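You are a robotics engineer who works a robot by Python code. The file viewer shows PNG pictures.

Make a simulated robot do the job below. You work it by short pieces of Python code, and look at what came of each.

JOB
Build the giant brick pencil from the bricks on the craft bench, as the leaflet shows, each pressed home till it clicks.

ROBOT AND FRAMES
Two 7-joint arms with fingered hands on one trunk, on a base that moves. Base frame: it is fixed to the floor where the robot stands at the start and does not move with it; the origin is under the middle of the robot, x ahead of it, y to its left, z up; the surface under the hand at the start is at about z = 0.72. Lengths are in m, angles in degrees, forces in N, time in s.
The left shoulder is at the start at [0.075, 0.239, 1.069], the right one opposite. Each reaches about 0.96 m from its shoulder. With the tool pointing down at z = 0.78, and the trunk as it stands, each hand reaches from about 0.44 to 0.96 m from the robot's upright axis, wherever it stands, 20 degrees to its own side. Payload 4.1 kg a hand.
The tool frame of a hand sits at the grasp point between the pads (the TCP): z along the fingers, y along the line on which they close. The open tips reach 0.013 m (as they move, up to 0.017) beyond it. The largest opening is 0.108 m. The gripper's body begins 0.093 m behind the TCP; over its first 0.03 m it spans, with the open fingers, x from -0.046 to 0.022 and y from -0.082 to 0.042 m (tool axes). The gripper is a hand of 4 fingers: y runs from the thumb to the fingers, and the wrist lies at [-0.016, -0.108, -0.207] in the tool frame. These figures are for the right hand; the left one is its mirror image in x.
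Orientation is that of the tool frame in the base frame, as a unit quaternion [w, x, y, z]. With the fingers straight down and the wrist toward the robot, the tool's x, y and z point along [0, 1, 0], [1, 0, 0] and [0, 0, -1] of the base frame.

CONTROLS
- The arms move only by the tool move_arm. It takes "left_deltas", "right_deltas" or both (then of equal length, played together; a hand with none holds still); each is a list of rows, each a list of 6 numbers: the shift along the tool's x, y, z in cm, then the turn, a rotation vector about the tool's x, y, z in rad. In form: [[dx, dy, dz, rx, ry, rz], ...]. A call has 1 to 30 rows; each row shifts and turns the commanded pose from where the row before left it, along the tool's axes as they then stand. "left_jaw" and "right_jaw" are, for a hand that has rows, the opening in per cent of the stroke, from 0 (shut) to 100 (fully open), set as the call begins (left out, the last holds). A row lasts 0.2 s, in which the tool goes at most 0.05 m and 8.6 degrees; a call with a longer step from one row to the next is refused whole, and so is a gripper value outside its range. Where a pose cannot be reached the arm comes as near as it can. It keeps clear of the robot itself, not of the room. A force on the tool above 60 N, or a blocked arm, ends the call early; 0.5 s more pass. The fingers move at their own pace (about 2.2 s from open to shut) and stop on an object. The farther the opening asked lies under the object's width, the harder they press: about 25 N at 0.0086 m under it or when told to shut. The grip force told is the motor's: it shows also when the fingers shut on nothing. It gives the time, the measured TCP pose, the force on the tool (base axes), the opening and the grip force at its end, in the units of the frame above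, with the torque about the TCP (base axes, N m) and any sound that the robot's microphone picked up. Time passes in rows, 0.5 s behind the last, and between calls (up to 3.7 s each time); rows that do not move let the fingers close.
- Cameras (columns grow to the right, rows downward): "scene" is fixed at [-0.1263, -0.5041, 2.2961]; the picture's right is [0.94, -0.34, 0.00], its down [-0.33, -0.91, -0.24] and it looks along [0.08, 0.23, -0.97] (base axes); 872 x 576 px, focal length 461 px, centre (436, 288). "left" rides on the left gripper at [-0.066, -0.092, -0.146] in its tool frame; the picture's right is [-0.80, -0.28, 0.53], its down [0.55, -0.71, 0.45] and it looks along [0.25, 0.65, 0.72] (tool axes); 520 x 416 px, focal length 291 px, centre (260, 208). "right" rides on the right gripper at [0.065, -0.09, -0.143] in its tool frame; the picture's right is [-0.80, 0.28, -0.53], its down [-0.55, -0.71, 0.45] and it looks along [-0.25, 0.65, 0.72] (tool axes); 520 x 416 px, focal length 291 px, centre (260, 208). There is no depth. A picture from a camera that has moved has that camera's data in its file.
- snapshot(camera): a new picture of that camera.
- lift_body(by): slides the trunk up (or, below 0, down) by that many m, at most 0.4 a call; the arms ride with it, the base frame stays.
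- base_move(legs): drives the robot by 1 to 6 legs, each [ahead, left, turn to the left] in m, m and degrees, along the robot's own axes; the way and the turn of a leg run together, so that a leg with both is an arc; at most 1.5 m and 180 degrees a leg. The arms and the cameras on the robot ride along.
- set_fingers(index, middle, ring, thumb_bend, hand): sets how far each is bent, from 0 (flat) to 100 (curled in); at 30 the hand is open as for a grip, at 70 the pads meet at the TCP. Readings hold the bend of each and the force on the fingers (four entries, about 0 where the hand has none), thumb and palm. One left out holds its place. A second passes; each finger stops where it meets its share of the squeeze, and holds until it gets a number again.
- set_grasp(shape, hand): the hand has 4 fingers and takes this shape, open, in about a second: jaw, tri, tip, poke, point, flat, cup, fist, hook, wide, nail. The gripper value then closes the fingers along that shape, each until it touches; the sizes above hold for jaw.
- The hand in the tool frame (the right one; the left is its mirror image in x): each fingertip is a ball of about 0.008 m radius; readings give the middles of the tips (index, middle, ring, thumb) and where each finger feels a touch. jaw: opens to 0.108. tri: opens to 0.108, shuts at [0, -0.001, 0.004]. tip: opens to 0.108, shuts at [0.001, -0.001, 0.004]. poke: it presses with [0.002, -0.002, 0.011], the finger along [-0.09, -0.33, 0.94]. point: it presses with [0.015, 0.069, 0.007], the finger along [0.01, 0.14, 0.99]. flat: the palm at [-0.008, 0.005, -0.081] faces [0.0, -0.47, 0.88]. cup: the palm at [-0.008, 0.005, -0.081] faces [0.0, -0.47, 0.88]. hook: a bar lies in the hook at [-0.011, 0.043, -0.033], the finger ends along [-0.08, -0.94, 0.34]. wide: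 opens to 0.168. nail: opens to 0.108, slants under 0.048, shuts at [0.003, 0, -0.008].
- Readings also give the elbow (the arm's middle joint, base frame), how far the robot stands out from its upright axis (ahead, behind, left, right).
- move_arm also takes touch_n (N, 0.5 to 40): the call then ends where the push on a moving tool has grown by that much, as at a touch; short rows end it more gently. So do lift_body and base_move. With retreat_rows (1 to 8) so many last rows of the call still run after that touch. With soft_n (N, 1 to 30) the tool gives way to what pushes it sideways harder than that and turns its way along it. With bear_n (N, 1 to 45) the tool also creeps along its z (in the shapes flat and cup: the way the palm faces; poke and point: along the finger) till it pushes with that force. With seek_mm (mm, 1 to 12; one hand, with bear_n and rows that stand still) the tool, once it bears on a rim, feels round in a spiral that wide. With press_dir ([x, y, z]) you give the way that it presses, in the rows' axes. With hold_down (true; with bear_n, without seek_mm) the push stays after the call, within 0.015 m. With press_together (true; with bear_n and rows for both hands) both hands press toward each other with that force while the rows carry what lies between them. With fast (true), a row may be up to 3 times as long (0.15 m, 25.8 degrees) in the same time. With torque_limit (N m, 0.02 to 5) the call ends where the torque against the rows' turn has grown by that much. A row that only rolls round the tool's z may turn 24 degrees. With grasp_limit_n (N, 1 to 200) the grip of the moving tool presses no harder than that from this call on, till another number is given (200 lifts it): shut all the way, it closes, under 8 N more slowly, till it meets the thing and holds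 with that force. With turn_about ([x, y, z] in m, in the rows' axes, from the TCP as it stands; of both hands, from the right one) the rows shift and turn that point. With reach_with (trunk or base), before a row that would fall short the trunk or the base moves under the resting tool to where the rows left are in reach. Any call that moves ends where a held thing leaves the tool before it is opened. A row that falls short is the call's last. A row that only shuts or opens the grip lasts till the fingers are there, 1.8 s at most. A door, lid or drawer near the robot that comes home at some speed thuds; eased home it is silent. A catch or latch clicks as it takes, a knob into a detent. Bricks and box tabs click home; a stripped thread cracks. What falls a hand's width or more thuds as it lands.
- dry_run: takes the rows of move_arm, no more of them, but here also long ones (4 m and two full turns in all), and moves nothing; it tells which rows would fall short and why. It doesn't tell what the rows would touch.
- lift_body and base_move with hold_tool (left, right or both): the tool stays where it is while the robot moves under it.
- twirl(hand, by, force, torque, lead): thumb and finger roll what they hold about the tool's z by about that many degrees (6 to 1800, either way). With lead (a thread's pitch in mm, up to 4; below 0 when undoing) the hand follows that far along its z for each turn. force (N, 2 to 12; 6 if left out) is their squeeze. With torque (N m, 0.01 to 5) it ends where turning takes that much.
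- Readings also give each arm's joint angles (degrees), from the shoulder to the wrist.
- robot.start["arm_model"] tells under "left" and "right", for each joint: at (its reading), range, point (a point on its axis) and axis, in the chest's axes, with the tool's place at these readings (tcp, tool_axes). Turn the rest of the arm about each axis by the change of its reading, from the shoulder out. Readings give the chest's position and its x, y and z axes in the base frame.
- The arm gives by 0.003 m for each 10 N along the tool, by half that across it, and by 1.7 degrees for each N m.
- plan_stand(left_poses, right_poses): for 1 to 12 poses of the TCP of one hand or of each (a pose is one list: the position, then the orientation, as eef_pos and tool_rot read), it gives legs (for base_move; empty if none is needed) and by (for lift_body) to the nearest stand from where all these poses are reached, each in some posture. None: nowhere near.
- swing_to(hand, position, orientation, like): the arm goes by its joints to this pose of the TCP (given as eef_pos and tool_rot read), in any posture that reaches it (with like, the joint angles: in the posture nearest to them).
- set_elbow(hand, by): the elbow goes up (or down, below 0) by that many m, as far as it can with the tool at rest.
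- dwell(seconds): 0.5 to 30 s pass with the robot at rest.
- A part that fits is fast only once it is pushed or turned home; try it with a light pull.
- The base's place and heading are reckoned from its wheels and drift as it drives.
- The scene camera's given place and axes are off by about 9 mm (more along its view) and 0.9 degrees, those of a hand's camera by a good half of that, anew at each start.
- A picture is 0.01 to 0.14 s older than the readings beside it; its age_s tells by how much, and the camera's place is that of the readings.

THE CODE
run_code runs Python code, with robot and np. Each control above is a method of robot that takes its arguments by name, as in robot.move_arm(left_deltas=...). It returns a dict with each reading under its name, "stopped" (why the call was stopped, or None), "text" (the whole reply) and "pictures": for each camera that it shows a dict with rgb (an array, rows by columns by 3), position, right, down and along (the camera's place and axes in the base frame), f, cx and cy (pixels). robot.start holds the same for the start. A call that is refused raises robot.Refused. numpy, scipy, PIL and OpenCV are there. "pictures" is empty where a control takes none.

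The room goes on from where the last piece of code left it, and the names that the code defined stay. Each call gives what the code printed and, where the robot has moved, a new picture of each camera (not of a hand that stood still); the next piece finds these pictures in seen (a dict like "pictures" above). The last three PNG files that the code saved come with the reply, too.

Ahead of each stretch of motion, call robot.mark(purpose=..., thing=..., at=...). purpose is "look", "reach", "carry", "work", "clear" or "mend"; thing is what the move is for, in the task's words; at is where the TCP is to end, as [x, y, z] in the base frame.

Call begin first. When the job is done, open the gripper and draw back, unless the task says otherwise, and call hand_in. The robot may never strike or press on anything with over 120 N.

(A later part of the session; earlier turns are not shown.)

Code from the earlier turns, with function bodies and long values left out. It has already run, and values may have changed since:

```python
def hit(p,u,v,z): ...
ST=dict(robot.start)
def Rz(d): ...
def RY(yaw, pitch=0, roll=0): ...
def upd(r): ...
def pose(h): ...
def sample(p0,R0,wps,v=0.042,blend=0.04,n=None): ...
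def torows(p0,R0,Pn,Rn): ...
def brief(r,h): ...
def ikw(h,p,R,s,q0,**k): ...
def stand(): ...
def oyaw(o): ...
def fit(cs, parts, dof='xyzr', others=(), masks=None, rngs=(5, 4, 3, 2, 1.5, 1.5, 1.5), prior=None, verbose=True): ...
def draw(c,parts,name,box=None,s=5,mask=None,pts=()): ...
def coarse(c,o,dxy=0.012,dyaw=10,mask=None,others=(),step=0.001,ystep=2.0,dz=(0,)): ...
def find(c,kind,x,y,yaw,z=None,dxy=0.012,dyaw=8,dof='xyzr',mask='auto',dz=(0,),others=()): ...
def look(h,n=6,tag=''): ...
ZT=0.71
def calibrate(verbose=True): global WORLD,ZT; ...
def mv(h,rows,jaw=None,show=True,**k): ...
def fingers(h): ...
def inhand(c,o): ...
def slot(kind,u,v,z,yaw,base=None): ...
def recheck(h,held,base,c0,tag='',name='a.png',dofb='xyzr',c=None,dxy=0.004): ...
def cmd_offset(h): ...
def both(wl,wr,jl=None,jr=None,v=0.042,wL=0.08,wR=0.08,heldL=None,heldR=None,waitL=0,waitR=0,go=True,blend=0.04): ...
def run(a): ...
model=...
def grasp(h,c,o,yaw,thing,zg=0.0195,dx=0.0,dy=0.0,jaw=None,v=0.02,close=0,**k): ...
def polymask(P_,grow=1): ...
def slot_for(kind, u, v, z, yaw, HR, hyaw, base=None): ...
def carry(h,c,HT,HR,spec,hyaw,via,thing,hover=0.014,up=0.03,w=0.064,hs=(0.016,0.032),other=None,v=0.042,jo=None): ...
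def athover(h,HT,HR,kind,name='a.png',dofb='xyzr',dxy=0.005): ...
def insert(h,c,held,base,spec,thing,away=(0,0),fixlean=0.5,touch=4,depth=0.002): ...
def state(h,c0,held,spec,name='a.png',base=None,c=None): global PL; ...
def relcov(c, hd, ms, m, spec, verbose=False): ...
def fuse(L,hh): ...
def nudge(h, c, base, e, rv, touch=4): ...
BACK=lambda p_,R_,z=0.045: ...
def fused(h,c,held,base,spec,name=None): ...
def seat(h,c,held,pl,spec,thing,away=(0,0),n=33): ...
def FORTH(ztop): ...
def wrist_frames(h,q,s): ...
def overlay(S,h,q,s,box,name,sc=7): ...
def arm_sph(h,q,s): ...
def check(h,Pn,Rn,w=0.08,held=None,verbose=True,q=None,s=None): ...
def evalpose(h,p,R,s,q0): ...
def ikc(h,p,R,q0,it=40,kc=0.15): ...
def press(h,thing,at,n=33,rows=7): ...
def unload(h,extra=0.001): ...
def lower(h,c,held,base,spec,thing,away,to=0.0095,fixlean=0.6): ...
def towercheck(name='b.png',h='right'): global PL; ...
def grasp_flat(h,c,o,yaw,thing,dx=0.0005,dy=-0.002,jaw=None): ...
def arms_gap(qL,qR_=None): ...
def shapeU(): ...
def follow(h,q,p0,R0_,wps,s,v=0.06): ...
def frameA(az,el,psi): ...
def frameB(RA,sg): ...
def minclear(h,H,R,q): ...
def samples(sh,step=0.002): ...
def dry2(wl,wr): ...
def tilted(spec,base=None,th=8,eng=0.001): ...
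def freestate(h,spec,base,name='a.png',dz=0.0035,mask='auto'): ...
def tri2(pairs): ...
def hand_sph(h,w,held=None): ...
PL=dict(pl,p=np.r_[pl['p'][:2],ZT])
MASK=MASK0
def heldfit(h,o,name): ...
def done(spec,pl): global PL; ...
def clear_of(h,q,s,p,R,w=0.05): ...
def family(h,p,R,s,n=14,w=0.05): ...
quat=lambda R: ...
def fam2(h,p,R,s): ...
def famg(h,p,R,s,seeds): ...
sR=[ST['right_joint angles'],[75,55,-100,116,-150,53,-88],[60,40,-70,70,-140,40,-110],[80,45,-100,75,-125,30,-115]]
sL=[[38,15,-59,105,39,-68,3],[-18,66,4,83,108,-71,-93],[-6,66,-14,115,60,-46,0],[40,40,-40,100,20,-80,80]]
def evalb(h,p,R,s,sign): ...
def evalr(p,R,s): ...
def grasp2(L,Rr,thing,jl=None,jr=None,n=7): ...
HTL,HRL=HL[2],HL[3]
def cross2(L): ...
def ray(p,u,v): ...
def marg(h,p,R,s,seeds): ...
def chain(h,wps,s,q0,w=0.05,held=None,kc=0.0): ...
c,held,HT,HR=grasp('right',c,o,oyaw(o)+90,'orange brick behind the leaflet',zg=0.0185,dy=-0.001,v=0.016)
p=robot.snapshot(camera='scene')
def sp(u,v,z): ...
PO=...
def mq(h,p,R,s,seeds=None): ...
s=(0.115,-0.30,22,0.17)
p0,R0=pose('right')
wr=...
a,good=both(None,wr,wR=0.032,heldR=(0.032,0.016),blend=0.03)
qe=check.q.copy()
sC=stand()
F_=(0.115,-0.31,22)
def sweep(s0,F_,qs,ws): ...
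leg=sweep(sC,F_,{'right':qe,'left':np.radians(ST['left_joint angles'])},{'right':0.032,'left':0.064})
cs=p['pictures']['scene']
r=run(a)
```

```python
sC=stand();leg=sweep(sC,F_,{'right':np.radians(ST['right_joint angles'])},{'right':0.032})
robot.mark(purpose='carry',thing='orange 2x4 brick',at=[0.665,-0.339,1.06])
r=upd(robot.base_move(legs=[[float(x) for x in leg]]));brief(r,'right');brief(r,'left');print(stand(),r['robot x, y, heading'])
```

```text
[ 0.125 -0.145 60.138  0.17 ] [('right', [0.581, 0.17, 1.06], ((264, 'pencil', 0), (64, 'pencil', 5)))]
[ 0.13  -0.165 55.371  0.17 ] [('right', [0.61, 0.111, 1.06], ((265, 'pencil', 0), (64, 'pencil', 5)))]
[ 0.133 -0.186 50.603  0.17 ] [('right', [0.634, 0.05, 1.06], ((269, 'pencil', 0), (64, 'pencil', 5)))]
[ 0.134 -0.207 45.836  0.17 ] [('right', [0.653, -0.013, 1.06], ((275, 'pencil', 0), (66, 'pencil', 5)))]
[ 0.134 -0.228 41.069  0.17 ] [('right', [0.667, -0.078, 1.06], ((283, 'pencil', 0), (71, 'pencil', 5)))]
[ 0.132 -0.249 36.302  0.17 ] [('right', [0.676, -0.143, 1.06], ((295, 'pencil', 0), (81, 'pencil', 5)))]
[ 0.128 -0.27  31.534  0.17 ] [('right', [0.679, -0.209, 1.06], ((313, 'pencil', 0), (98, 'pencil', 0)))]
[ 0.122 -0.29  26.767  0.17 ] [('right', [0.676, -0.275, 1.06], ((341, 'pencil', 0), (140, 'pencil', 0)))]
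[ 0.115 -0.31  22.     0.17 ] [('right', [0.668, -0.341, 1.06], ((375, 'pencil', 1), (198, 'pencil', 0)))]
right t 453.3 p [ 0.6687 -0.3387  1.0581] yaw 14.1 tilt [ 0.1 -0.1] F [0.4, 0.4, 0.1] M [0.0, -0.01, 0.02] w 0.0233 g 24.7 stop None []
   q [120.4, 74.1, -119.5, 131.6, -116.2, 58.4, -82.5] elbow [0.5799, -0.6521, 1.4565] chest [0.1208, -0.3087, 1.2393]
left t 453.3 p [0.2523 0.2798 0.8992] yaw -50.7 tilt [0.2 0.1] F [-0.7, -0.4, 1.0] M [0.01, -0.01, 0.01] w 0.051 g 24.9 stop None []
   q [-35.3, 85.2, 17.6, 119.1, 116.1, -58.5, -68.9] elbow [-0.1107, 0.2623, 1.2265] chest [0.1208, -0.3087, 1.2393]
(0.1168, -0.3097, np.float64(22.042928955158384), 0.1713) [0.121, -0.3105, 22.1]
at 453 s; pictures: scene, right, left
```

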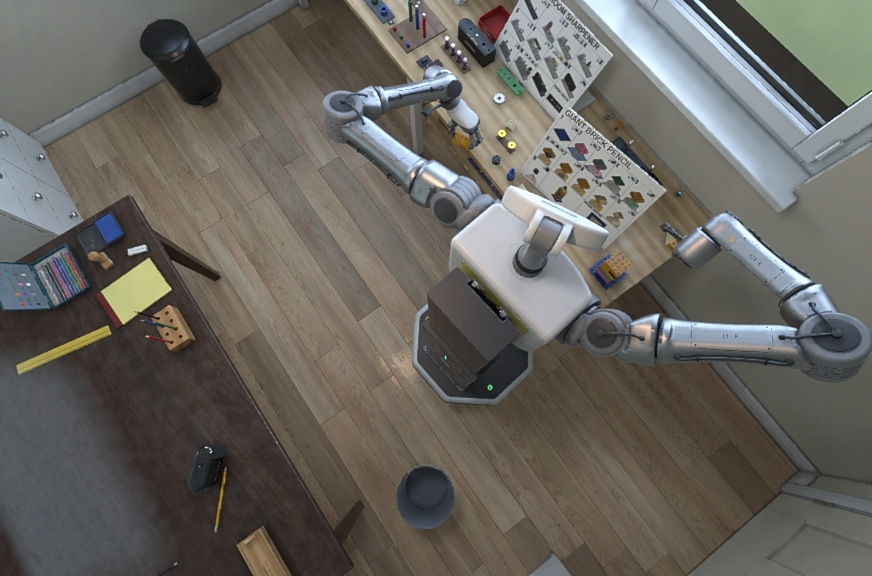

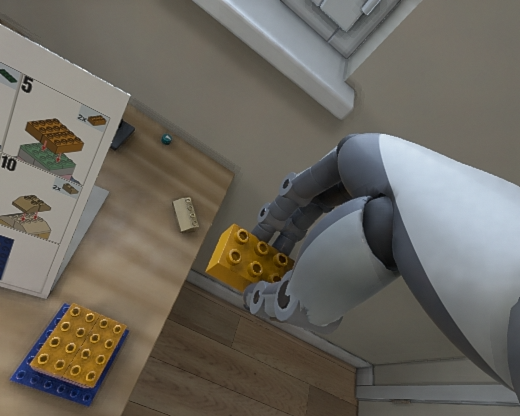

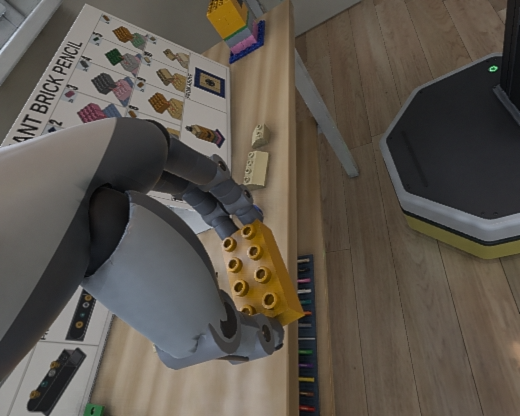

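```python
old=PL['p'].copy();oy=oyaw(PL)
c=look(h:='right',8,'F');m=MASK(c)
ms=fit(c,coarse(c,model(),0.014,4,m,ystep=1),'xyzr',masks=m,rngs=(2.5,2,1.5,1.5));draw(c,ms,'b.png')
print((ms[0]['p']-old).round(4),oyaw(ms[0])-oy)
hd=dict(kind='b24',p=c['pc']+c['Rc']@HT,R=c['Rc']@HR);hd=coarse(c,hd,0.003,2,m,step=0.0005,ystep=1);hd=fit(c,hd,'xyzrt',masks=m,rngs=(2,2,1.5,1.5,1.5));HT,HR=inhand(c,hd)
o4b=find(c,'s4',*WORLD['s4b'],dof='xyr');print(o4b['p'],oyaw(o4b));draw(c,[hd,o4b],'a.png',mask=m)
print(PL['p'],ms[0]['p'])
```

```text
p66 [ 0.5982 -0.2841  0.7243] yaw 16.15 lean [0. 0.] inl 1180/1446 rms 0.29 sd [0.03 0.03 0.34 0.05]
[-0.0001 -0.0004  0.0034] 0.19544860689273236
b24 [ 0.6676 -0.3378  1.0436] yaw -74.60 lean [1.42 0.17] inl 196/228 rms 0.24 sd [0.4  0.11 0.55 0.35 0.44 0.21]
  in hand [ 1.3 -1.7 17.6] z axis [-0.14  1.49] x axis angle 178.64
s4 [ 0.8649 -0.2458  0.7208] yaw -123.23 lean [0. 0.] inl 187/243 rms 0.26 sd [0.16 0.16 0.41]
[ 0.86488339 -0.24579739  0.72083078] -123.23246790914311
[ 0.59822647 -0.28364355  0.72083078] [ 0.59815005 -0.28408592  0.72427444]
at 453 s; pictures: b.png, a.png
```

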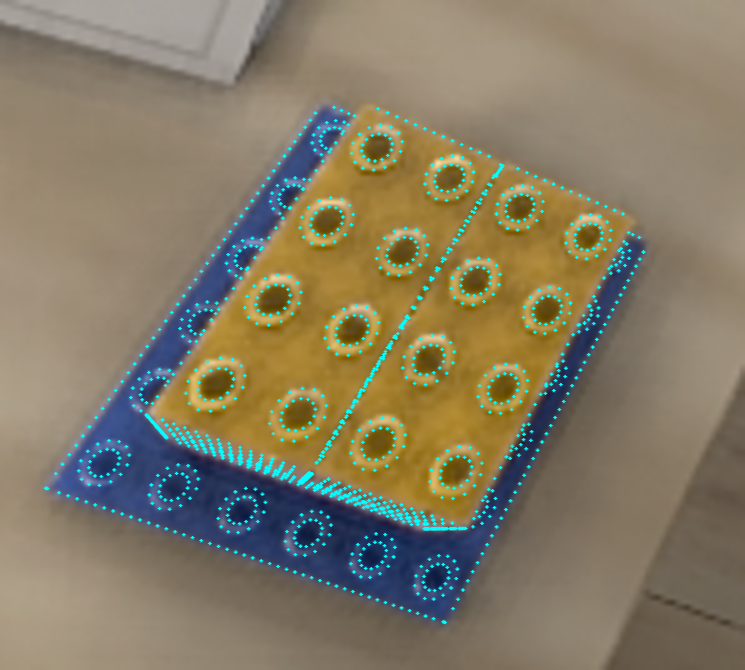

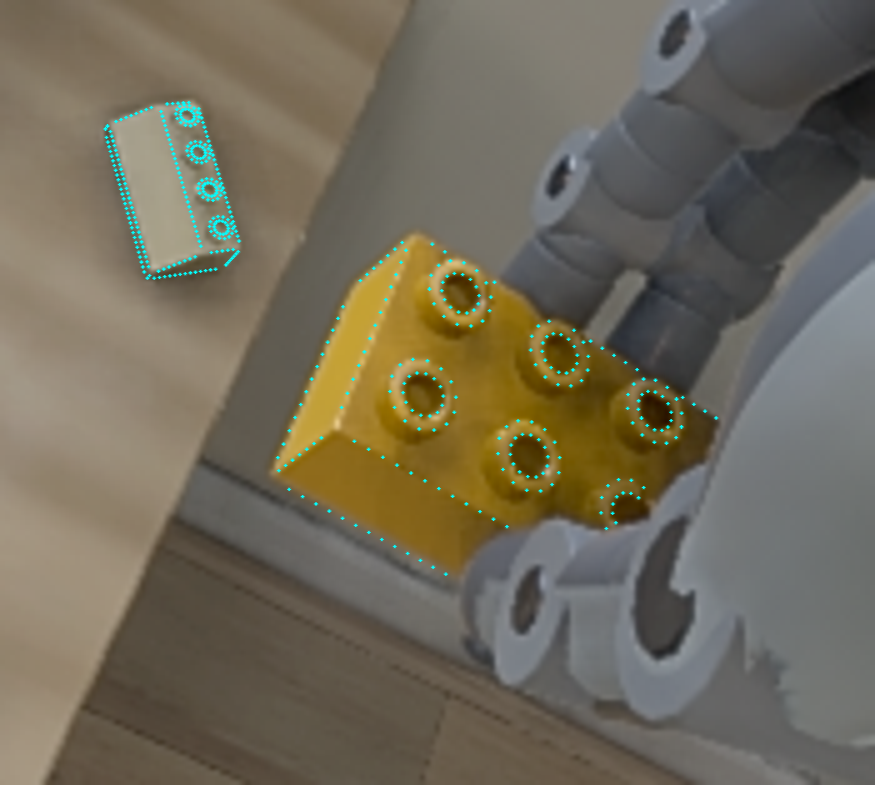

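```python
PL=dict(ms[0],p=np.r_[ms[0]['p'][:2],ZT]);WORLD['s4b']=(o4b['p'][0],o4b['p'][1],oyaw(o4b))
HT=np.array([0.0008,-0.001,0.0184])
spec,pf,a,good=carry('right',c,HT,HR,('b24',0.016,0,0.1088,90),16,[],'orange 2x4 brick',hover=0.012,up=0.04,w=0.032,hs=(0.032,0.016))
print(spec,pf)
if good:
    robot.mark(purpose='carry',thing='orange 2x4 brick',at=list(pf));r=run(a)
    c,held,pl=athover('right',HT,HR,'b24')
```

```text
right rows 7 margin (10, 2) q [  84.   50. -106.  129. -145.   77.  -59.] {'hand-tower': (0.007, 6, 23)}
rows 7 dry: every row is in reach
('b24', 0.016, 0, 0.1088, 270) [ 0.61468972 -0.28015367  0.84803078]
right t 455.3 p [ 0.6148 -0.2804  0.8615] yaw 14.5 tilt [0.1 0.1] F [0.1, -1.1, 0.0] M [0.03, 0.02, -0.02] w 0.0232 g 24.9 stop None ["right joints allow a turn about the tool's z of: [290.0, -130.0]"]
   q [91.9, 45.8, -115.3, 129.0, -145.1, 73.0, -50.7] elbow [0.6712, -0.503, 1.3053] chest [0.1208, -0.3082, 1.2397]
b24 [ 0.6141 -0.2789  0.8437] yaw -74.30 lean [0.98 0.04] inl 199/224 rms 0.22 sd [0.31 0.09 0.43 0.32 0.35 0.21]
  in hand [ 0.8 -1.1 18.1] z axis [0.08 1.07] x axis angle 178.74
p66 [ 0.5985 -0.2831  0.7218] yaw 16.15 lean [0. 0.] inl 1155/1374 rms 0.30 sd [0.05 0.04 0.17 0.04]
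  rel to base mm [ 16.1  -0.2 122. ] yaw -90.45 pc [ 0.6154 -0.2794  0.8618]
at 455 s; pictures: scene, right, a.png
```

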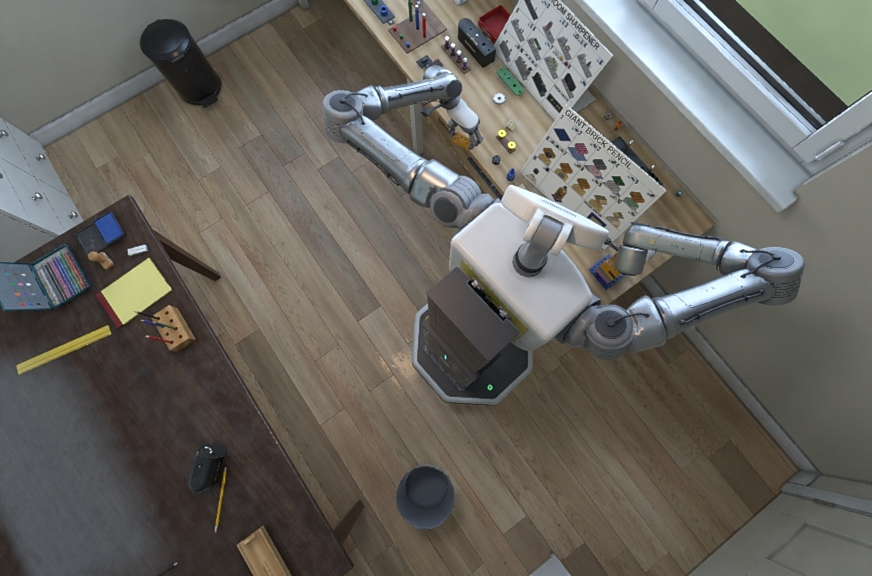

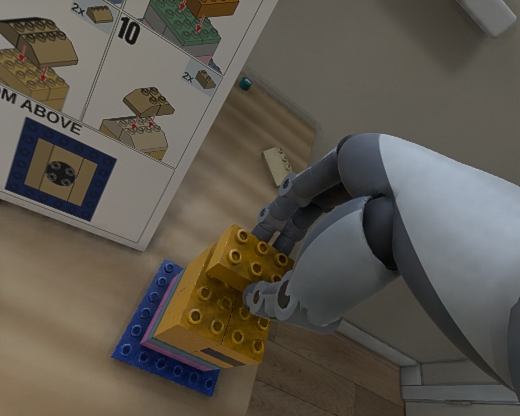

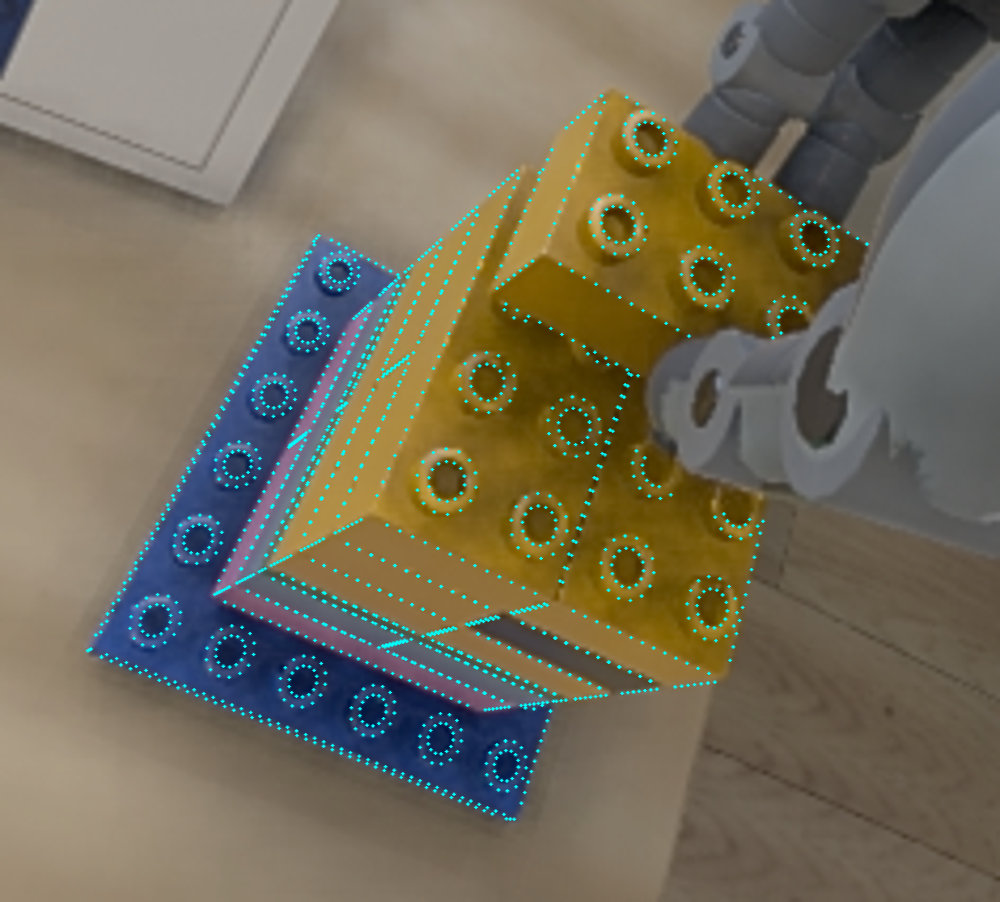

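```python
c,held,pl,clk=seat('right',c,held,pl,spec,'orange 2x4 brick');print(clk)
```

```text
fused off slot mm [ 0.12 -0.25 13.19] deg [ 0.2  1.  -0.4] [[0.4, -0.3, 13.2]]
  correction mm [ -0.2   0.2 -13.2] deg [ 0.02 -0.49  0.45]
right t 457.6 p [ 0.6156 -0.2802  0.8511] yaw 15.0 tilt [-0.4 -0.1] F [-1.0, -0.8, -0.3] M [-0.05, -0.01, 0.0] w 0.0232 g 25.1 stop stopped in row 9 (right hand): the force on the tool changed by as much as was asked; the commanded pose now lies on the row's line, as far along as the tool got ["right joints allow a turn about the tool's z of: [290.0, -130.0]", "stopped in row 9 (right hand): the force on the tool changed by as much as was asked; the commanded pose now lies on the row's line, as far along as the tool got"]
   q [90.7, 44.8, -115.6, 128.3, -146.6, 73.6, -50.5] elbow [0.6728, -0.4988, 1.2954] chest [0.121, -0.3082, 1.2397]
b24 [ 0.614  -0.2801  0.8345] yaw -74.01 lean [0.24 0.95] inl 199/221 rms 0.21 sd [0.3  0.09 0.42 0.33 0.34 0.22]
  in hand [ 0.4 -0.9 18.4] z axis [0.69 0.87] x axis angle 178.88
p66 [ 0.5982 -0.2845  0.7229] yaw 16.17 lean [0. 0.] inl 1014/1347 rms 0.31 sd [0.06 0.04 0.18 0.05]
  off slot mm [ 0.4 -0.2  2.9] deg [-0.9  0.5 -0.2] pc [ 0.6148 -0.2802  0.8529]
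  fused off slot mm [ 0.41 -0.16  2.85] deg [-0.9  0.5 -0.2] [[0.6, 0.1, 2.8]]
right t 459.5 p [ 0.6153 -0.2792  0.8457] yaw 15.1 tilt [-0.8 -0.1] F [1.0, -0.5, 29.0] M [-0.03, 0.02, 0.03] w 0.0253 g 24.9 stop None ["right joints allow a turn about the tool's z of: [290.0, -140.0]"]
   q [89.7, 44.4, -115.7, 127.4, -147.7, 73.4, -50.5] elbow [0.6767, -0.4989, 1.2886] chest [0.1188, -0.3084, 1.2386]
    {'bend': [63.0, 63.0, 100.0, 58.0], 'finger forces': [14.1, 14.8, 0.0, 0.0, 30.3, 0.1], 'fingertips': [[0.0082, 0.0178, 0.0042], [-0.0091, 0.0193, 0.0029], [-0.0264, -0.0045, -0.0709], [-0.0006, -0.0214, 0.0022]], 'touch': [[0.0075, 0.0145, 0.0039], [-0.0089, 0.0141, 0.003], None, [-0.001, -0.0181, 0.0026]]}
b24 [ 0.6141 -0.2795  0.8338] yaw -73.65 lean [-0.26  0.5 ] inl 173/193 rms 0.22 sd [0.33 0.1  0.44 0.36 0.38 0.23]
  in hand [-0.5 -1.5 12.6] z axis [0.59 0.71] x axis angle 178.71
p66 [ 0.5983 -0.284   0.7222] yaw 16.16 lean [0. 0.] inl 1108/1340 rms 0.32 sd [0.05 0.04 0.17 0.04]
  off slot mm [ 0.4 -0.1  2.8] deg [-0.6 -0.1  0.2] pc [ 0.6152 -0.2787  0.8465]
False
at 459 s; pictures: scene, right, a.png
```

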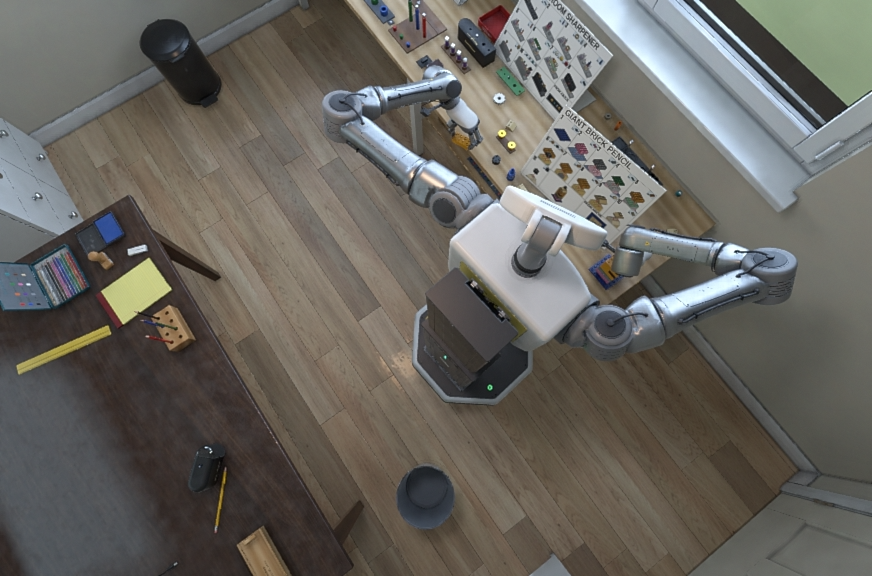

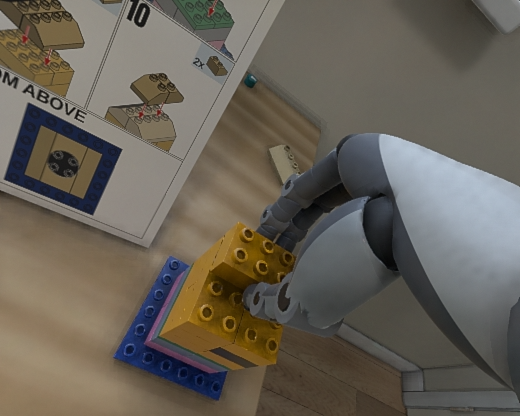

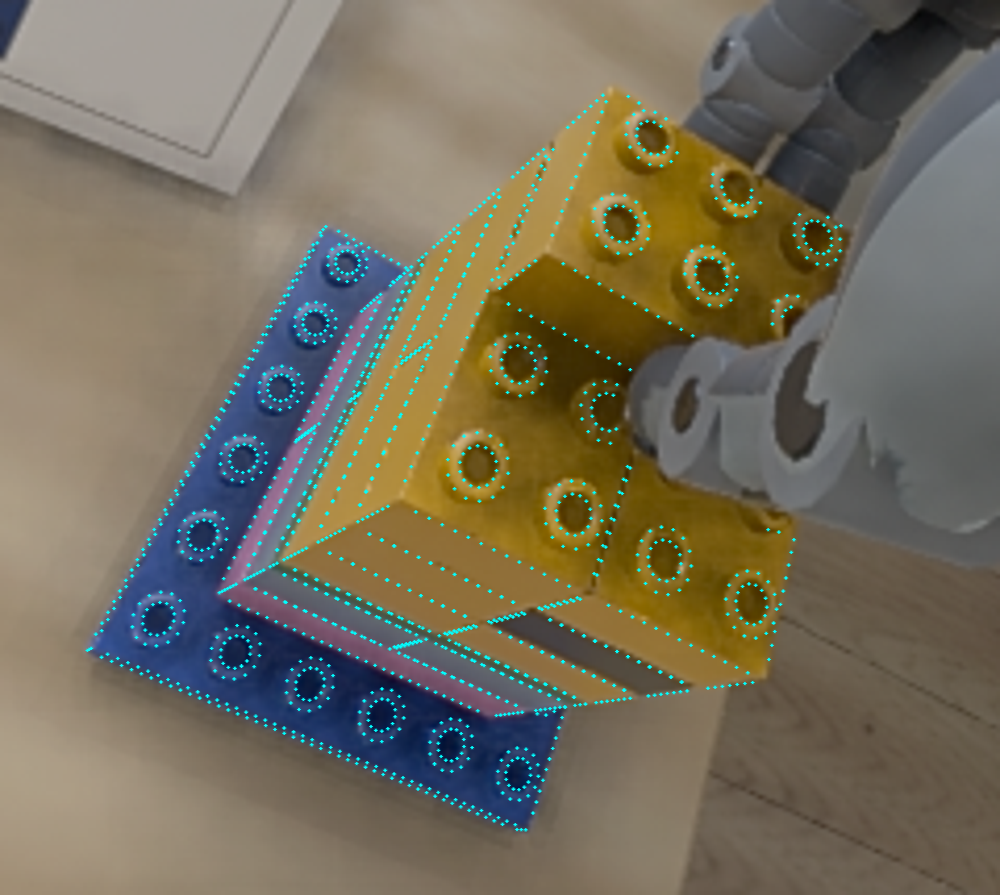

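```python
robot.mark(purpose='mend',thing='orange 2x4 brick',at=[0.615,-0.279,0.885])
unload('right');p_,R_=pose('right')
S=slot(*spec,pl);tgt=np.r_[S['p'][:2],0.885]-RY(15)@[0.0027,0.0006,0]
Pn,Rn=sample(p_,R_,[(p_+[0,0,0.02],R_),(tgt,RY(15))],0.02,0.01)
r=mv('right',[[0]*6]*2+torows(p_,R_,Pn,Rn),jaw=42)
r=upd(robot.set_grasp(shape='poke',hand='right'));fingers('right')
c=look('right',8,'poke');ms=fit(c,coarse(c,model(pl),0.004,2,ystep=1),'xyzr',rngs=(2,1.5,1.5),others=[S])
hd=fit(c,coarse(c,slot(*spec[:3],spec[3]+0.003,spec[4],ms[0]),0.002,2,step=0.0005,ystep=1),'xyzrt',rngs=(2,1.5,1.5));S=slot(*spec,ms[0]);print(ms[0]['R'].T@(hd['p']-S['p'])*1e3);draw(c,ms+[hd],'a.png')
```

```text
unload 0.0127
right t 460.4 p [ 0.6152 -0.2814  0.8466] yaw 15.1 tilt [-0.7 -0.2] F [0.6, 0.8, -0.4] M [-0.02, 0.03, -0.03] w 0.0243 g 24.3 stop None ["right joints allow a turn about the tool's z of: [290.0, -130.0]"]
   q [89.8, 44.6, -115.6, 128.1, -147.6, 74.0, -50.4] elbow [0.6753, -0.4978, 1.2899] chest [0.1213, -0.3086, 1.2387]
right t 462.9 p [ 0.614  -0.2812  0.8858] yaw 15.0 tilt [0.1 0.3] F [-0.6, 1.1, -0.1] M [-0.02, 0.0, 0.01] w 0.0468 g 0.1 stop None ["right joints allow a turn about the tool's z of: [290.0, -130.0]"]
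   q [94.4, 48.0, -114.2, 131.1, -142.6, 72.5, -52.5] elbow [0.67, -0.5124, 1.3251] chest [0.121, -0.3089, 1.2389]
    {'bend': [67.0, 90.0, 93.0, 100.0], 'finger forces': [0.0, 0.0, 0.0, 0.1, 0.0, 0.0], 'fingertips': [[0.0016, 0.0063, 0.0056], [-0.01, -0.0038, -0.0454], [-0.0268, -0.0082, -0.0568], [0.0067, 0.0012, -0.0424]], 'touch': [[0.0086, 0.0142, 0.0043], [-0.0085, 0.0154, 0.0042], None, [-0.0008, -0.0167, 0.0025]]}
p66 [ 0.5957 -0.2856  0.7223] yaw 16.74 lean [0. 0.] inl 1138/1408 rms 0.29 sd [0.05 0.04 0.18 0.05]
b24 [ 0.6122 -0.2815  0.8329] yaw -73.59 lean [0.23 0.96] inl 311/335 rms 0.22 sd [0.2  0.09 0.36 0.29 0.29 0.17]
[ 0.94849695 -0.8106125   1.79237907]
at 464 s; pictures: scene, right, a.png
```

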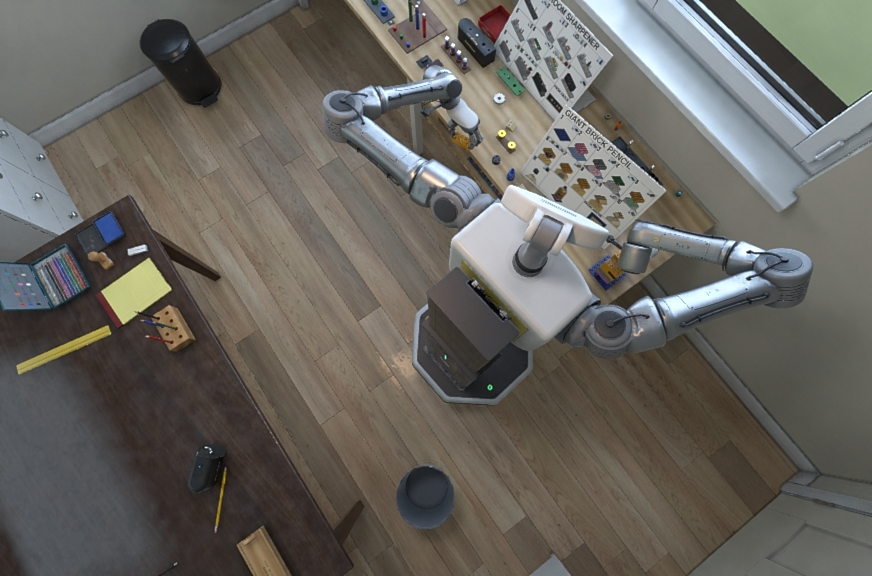

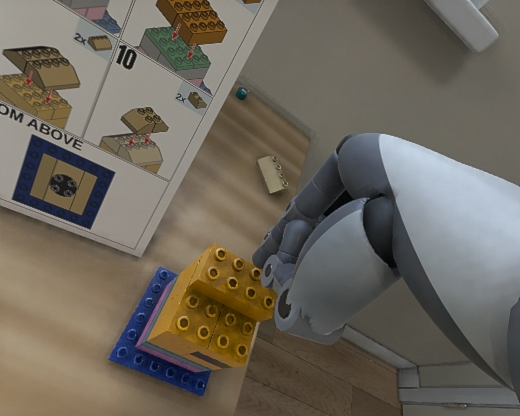

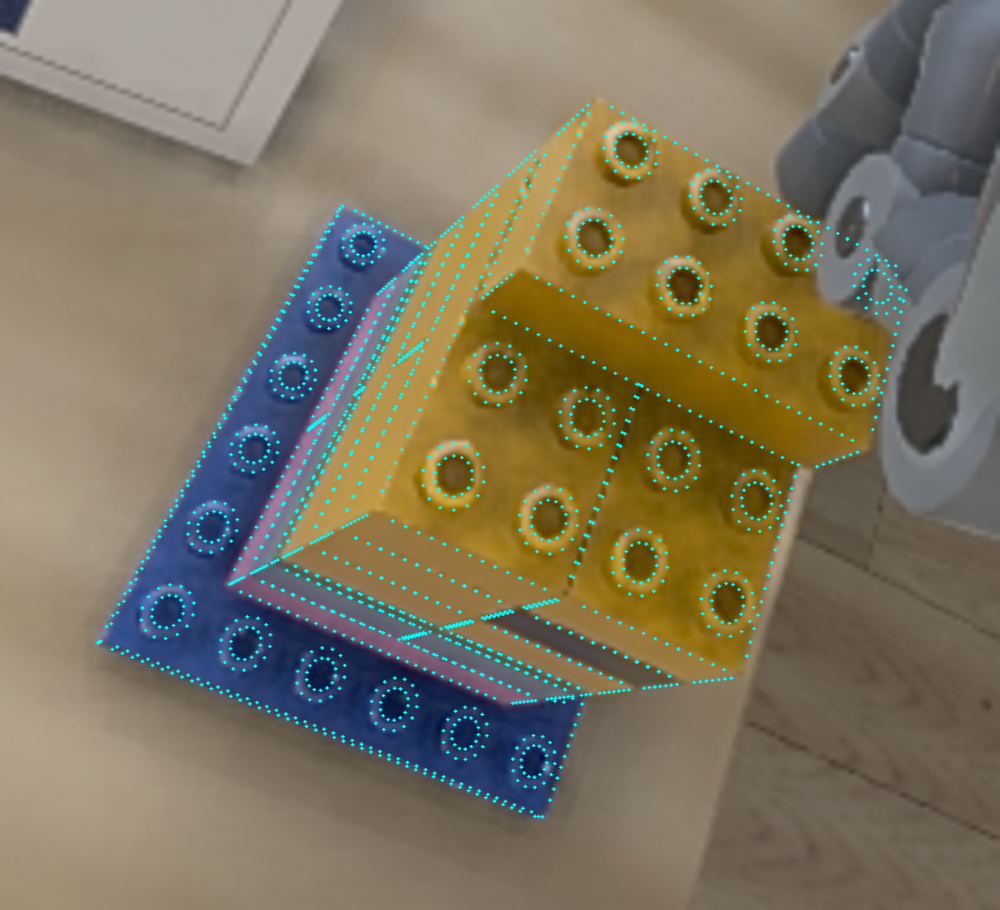

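```python
pl=ms[0];Rg=RY(15);BALL=np.array([0.0027,0.0006,0.0035])
top=S['p']+[0,0,0.003+0.0192+0.0088];g=top-Rg@BALL
Pn=[g+[0,0,z] for z in (0.016,0.011,0.007,0.004,0.002,0.0005,-0.001,-0.0025,-0.004)]
robot.mark(purpose='work',thing='orange 2x4 brick',at=list(g))
r=mv('right',torows(c['pc'],c['Rc'],Pn,[Rg]*len(Pn)),touch_n=3);fingers('right')
c=look('right',8,'poke');ms=fit(c,coarse(c,model(pl),0.004,2,ystep=1),'xyzr',rngs=(2,1.5,1.5),others=[hd]);pl=ms[0];S=slot(*spec,pl)
ball=c['pc']+c['Rc']@c['tips'][0];print('ball rel brick',(pl['R'].T@(ball-S['p'])*1e3).round(1));draw(c,ms+[dict(S,p=S['p']+[0,0,0.003])],'a.png',pts=[(ball,0.008)])
```

```text
right t 467.3 p [ 0.6121 -0.2837  0.8632] yaw 15.1 tilt [-0.  -0.4] F [-0.5, 0.3, 1.7] M [0.01, -0.03, -0.01] w 0.0 g 0.1 stop stopped in row 9 (right hand): the force on the tool changed by as much as was asked; the commanded pose now lies on the row's line, as far along as the tool got ["right joints allow a turn about the tool's z of: [290.0, -130.0]", "stopped in row 9 (right hand): the force on the tool changed by as much as was asked; the commanded pose now lies on the row's line, as far along as the tool got"]
   q [91.6, 46.2, -114.9, 129.6, -145.1, 73.6, -51.7] elbow [0.6712, -0.504, 1.3018] chest [0.1209, -0.3087, 1.2389]
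    {'bend': [71.0, 93.0, 95.0, 100.0], 'finger forces': [2.3, 0.1, 0.1, 0.0, 0.1, 0.1], 'fingertips': [[0.0026, -0.0003, 0.0032], [-0.0103, -0.0037, -0.0499], [-0.027, -0.0079, -0.0592], [0.0066, -0.0023, -0.0436]], 'touch': [[0.0049, 0.0033, 0.0112], None, None, None]}
p66 [ 0.5957 -0.2854  0.721 ] yaw 16.77 lean [0. 0.] inl 1115/1401 rms 0.32 sd [0.05 0.04 0.17 0.05]
ball rel brick [-0.6 -0.1 29.2]
at 467 s; pictures: scene, right, a.png
```

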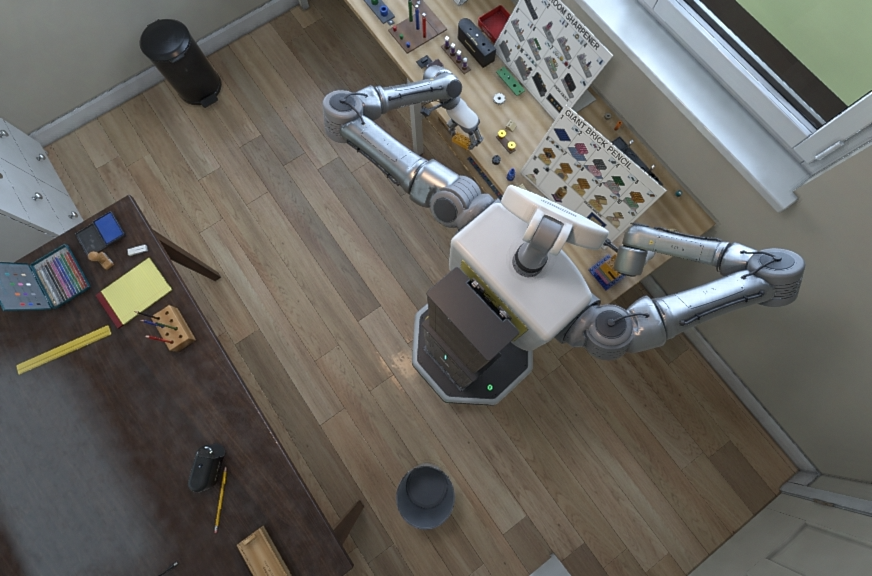

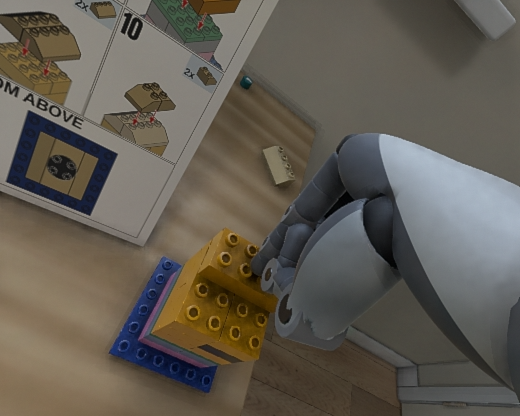

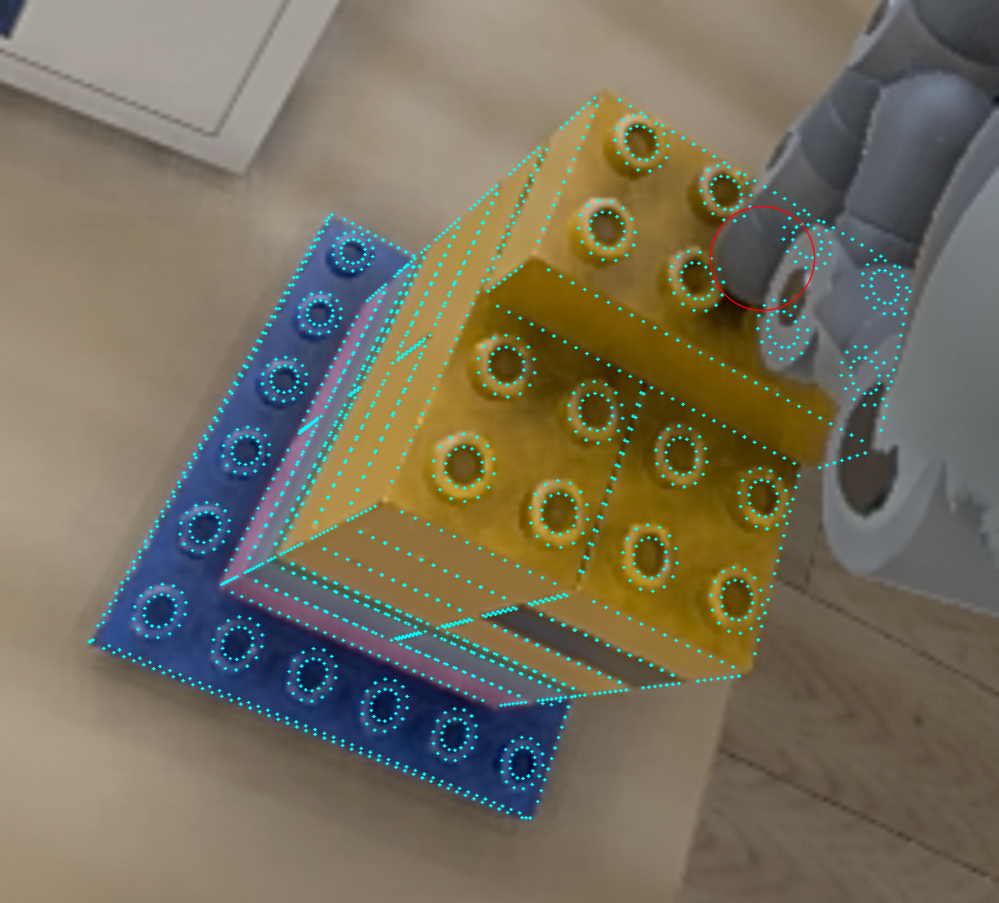

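```python
R_=pose('right')[1]
r=mv('right',[[0]*6]*8,bear_n=36,press_dir=[float(x) for x in R_.T@[0,0,-1]]);fingers('right')
c=look('right',8,'poke');ms=fit(c,coarse(c,model(pl),0.004,2,ystep=1),'xyzr',rngs=(2,1.5,1.5),others=[S]);pl=ms[0];S=slot(*spec,pl)
ball=c['pc']+c['Rc']@c['tips'][0];print('ball rel brick',(pl['R'].T@(ball-S['p'])*1e3).round(1),cmd_offset('right'));draw(c,ms+[S],'a.png',pts=[(ball,0.008)])
```

```text
right t 469.4 p [ 0.6146 -0.2839  0.8583] yaw 15.0 tilt [-0.8 -0.1] F [6.0, -5.3, 36.5] M [0.12, -0.03, -0.02] w 0.0 g 0.1 stop None ["right joints allow a turn about the tool's z of: [290.0, -130.0]", 'heard: click']
   q [90.7, 46.0, -114.9, 128.9, -146.4, 73.7, -51.5] elbow [0.6739, -0.5066, 1.2982] chest [0.1183, -0.31, 1.2389]
    {'bend': [72.0, 93.0, 95.0, 100.0], 'finger forces': [36.7, 0.0, 0.1, 0.0, 0.1, 0.0], 'fingertips': [[0.0027, -0.0008, 0.0018], [-0.0103, -0.0037, -0.0499], [-0.027, -0.0079, -0.0592], [0.0066, -0.0023, -0.0436]], 'touch': [[0.0056, 0.0013, 0.0105], None, None, None]}
p66 [ 0.596  -0.2857  0.7219] yaw 16.88 lean [0. 0.] inl 1059/1392 rms 0.32 sd [0.05 0.04 0.17 0.05]
ball rel brick [ 1.8 -0.2 26.9] [-0.00232697  0.00118063 -0.01323257]
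at 469 s; pictures: scene, right, a.png
```

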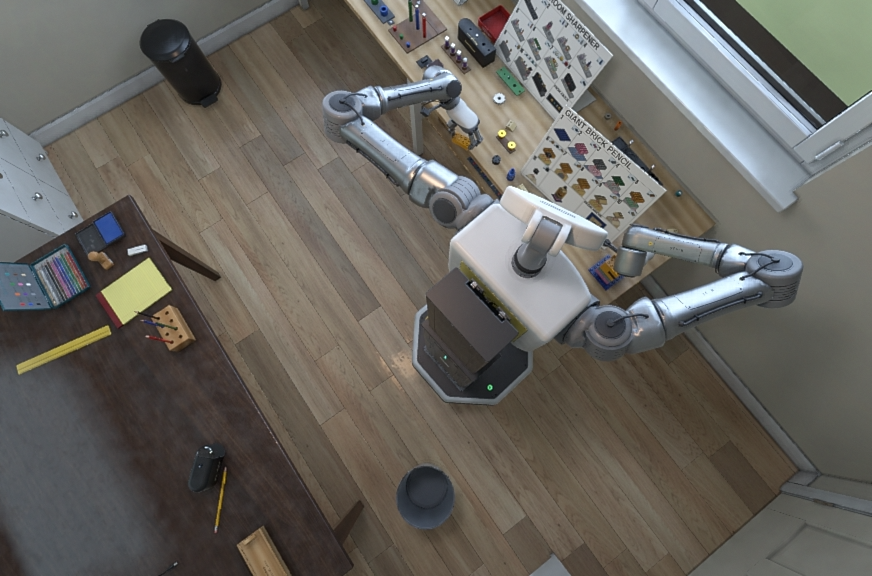

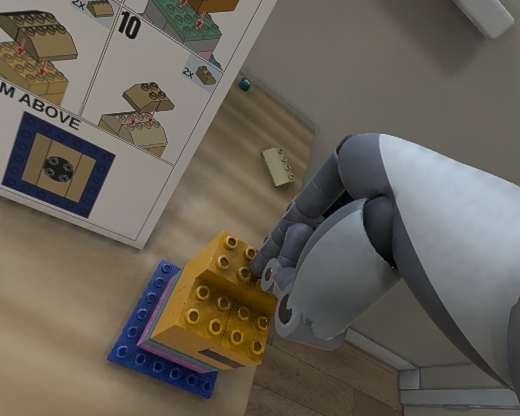

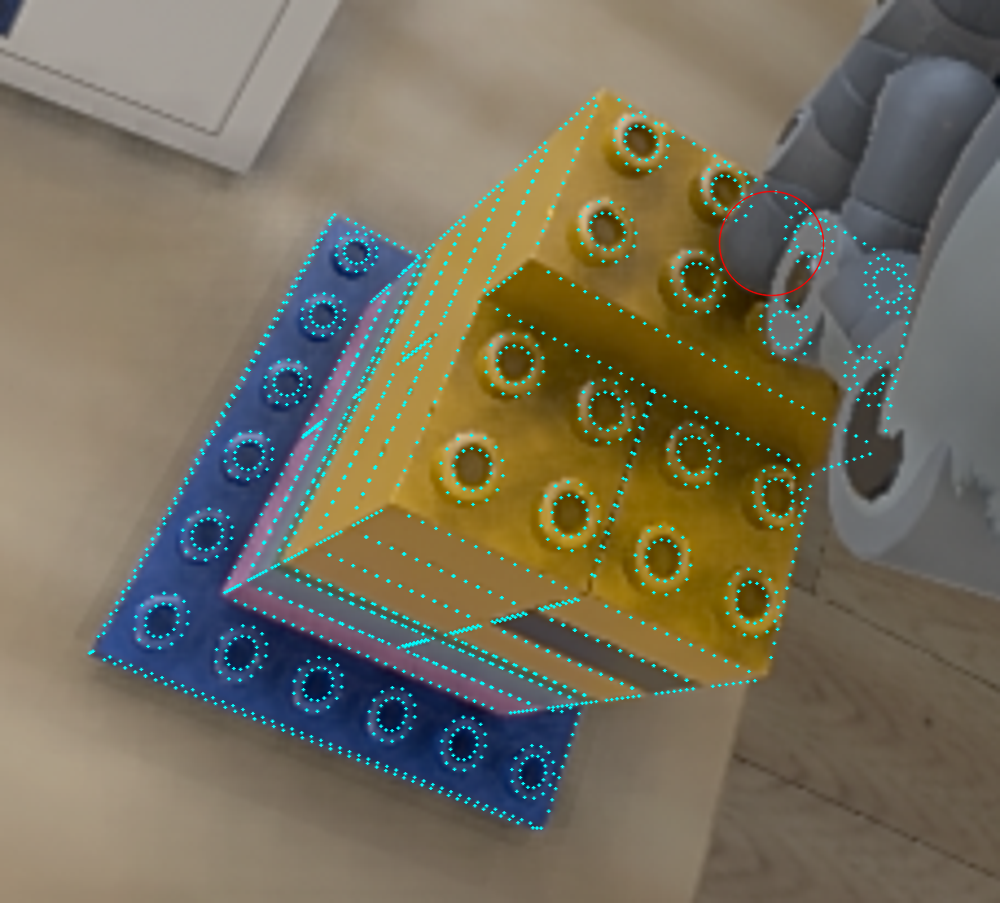

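```python
done(spec,pl);robot.mark(purpose='clear',thing='orange 2x4 brick',at=[0.614,-0.284,0.875])
R_=pose('right')[1];D=[(0.0008,-0.0005,0.004),(0.0005,-0.0003,0.0035),(0,0,0.003),(0,0,0.002),(0,0,0.002),(0,0,0.003),(0,0,0.006)]
r=mv('right',[list(R_.T@np.array(d)*100)+[0,0,0] for d in D])
cr,ms=towercheck('a.png')
s=stand()
for pk,yw in [((0.69,-0.44,0.93),50),((0.66,-0.47,0.93),42),((0.70,-0.45,0.93),56)]:print(pk,yw,mq('right',pk,RY(yw),s))
PARK=np.array([0.68,-0.455,0.93]);p_,R_=pose('right')
spec,pf,a,good=carry('left',None,HTL,HRL,('b24',-0.016,0,0.1088,90),-74,[((0.40,0.02,0.915),-66),((0.53,-0.20,0.925),None)],'orange 2x4 brick',hover=0.028,up=0.025,other=[(p_+[0.005,-0.02,0.03],R_),(PARK,RY(48))])
print(spec,pf,HTL)
```

```text
right t 471.4 p [ 0.6135 -0.284   0.8695] yaw 15.0 tilt [ 0.2 -0.1] F [0.7, 0.7, -0.3] M [-0.02, -0.01, 0.0] w 0.0 g 0.1 stop None ["right joints allow a turn about the tool's z of: [290.0, -130.0]"]
   q [92.1, 47.1, -114.4, 130.1, -144.3, 73.3, -52.4] elbow [0.6717, -0.5106, 1.3089] chest [0.1211, -0.3086, 1.2377]
p66 [ 0.5973 -0.2857  0.7224] yaw 17.17 lean [0. 0.] inl 1254/1633 rms 0.32 sd [0.05 0.03 0.13 0.05]
(0.69, -0.44, 0.93) 50 (21, [88, 93, -116, 119, -111, 20, -151])
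(0.66, -0.47, 0.93) 42 (16, [72, 100, -98, 128, -124, 28, -135])
(0.7, -0.45, 0.93) 56 (-99, None)
left rows 19 margin (0, 7) q [ 51.  18. -66. 113.  56. -68.   0.] {'hand-tower': (0.004, 18, 23)}
right rows 8 margin (8, 2) q [  97.   94. -126.  122. -118.   18. -142.] {'hand-tower': (0.016, 0, 13)}
rows 19 dry: every row is in reach
('b24', -0.016, 0, 0.1088, 90) [ 0.58196876 -0.29300373  0.84850642] [ 0.00081494 -0.00248067  0.01887564]
at 471 s; pictures: scene, right, a.png
```

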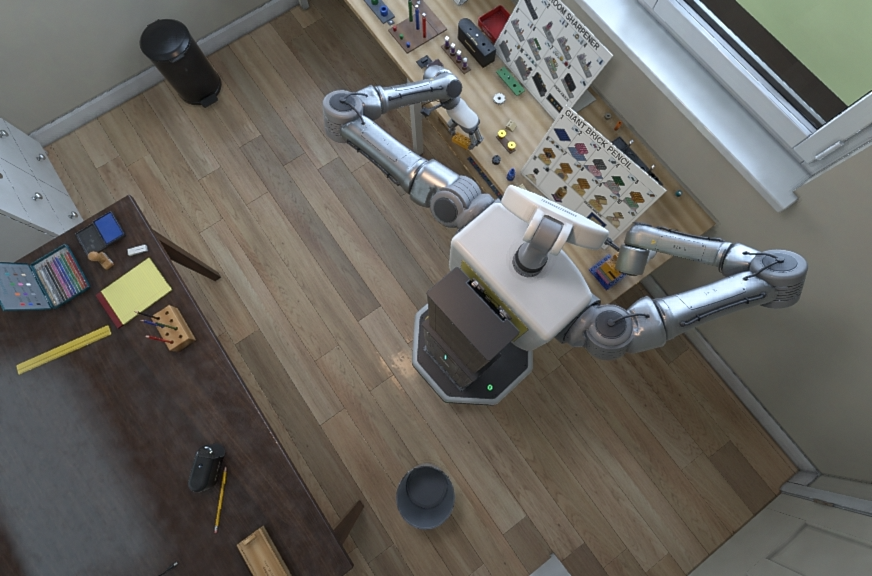

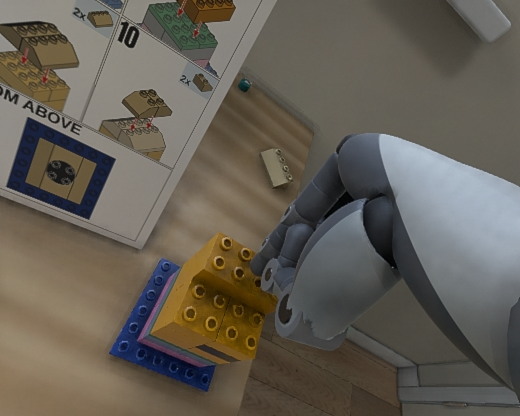

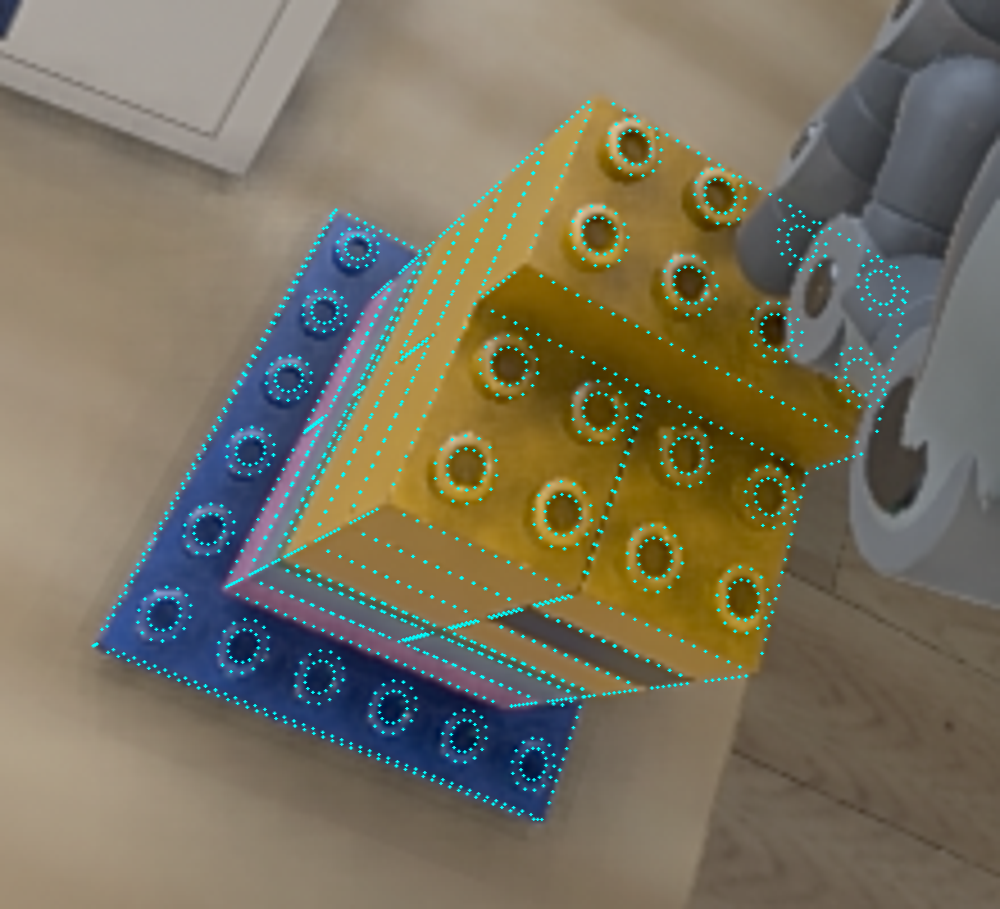

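```python
PARK=np.array([0.665,-0.465,0.925]);p_,R_=pose('right')
spec,pf,a,good=carry('left',None,HTL,HRL,('b24',-0.016,0,0.1088,90),-74,[((0.43,0.17,0.92),-62),((0.51,0.0,0.925),-70),((0.565,-0.20,0.925),None)],'orange 2x4 brick',hover=0.028,up=0.025,other=[(p_+[0.012,-0.025,0.03],R_),(PARK,RY(40))])
print(spec,pf,good)
```

```text
left rows 19 margin (15, 11) q [ 52.  18. -67. 113.  56. -67.   1.] {'hand-tower': (0.004, 18, 23)}
right rows 7 margin (8, 2) q [  90.   97. -117.  128. -133.   28. -122.] {'hand-tower': (0.016, 0, 13)}
rows 19 dry: every row is in reach
('b24', -0.016, 0, 0.1088, 90) [ 0.58196876 -0.29300373  0.84850642] True
at 471 s; pictures: scene
```

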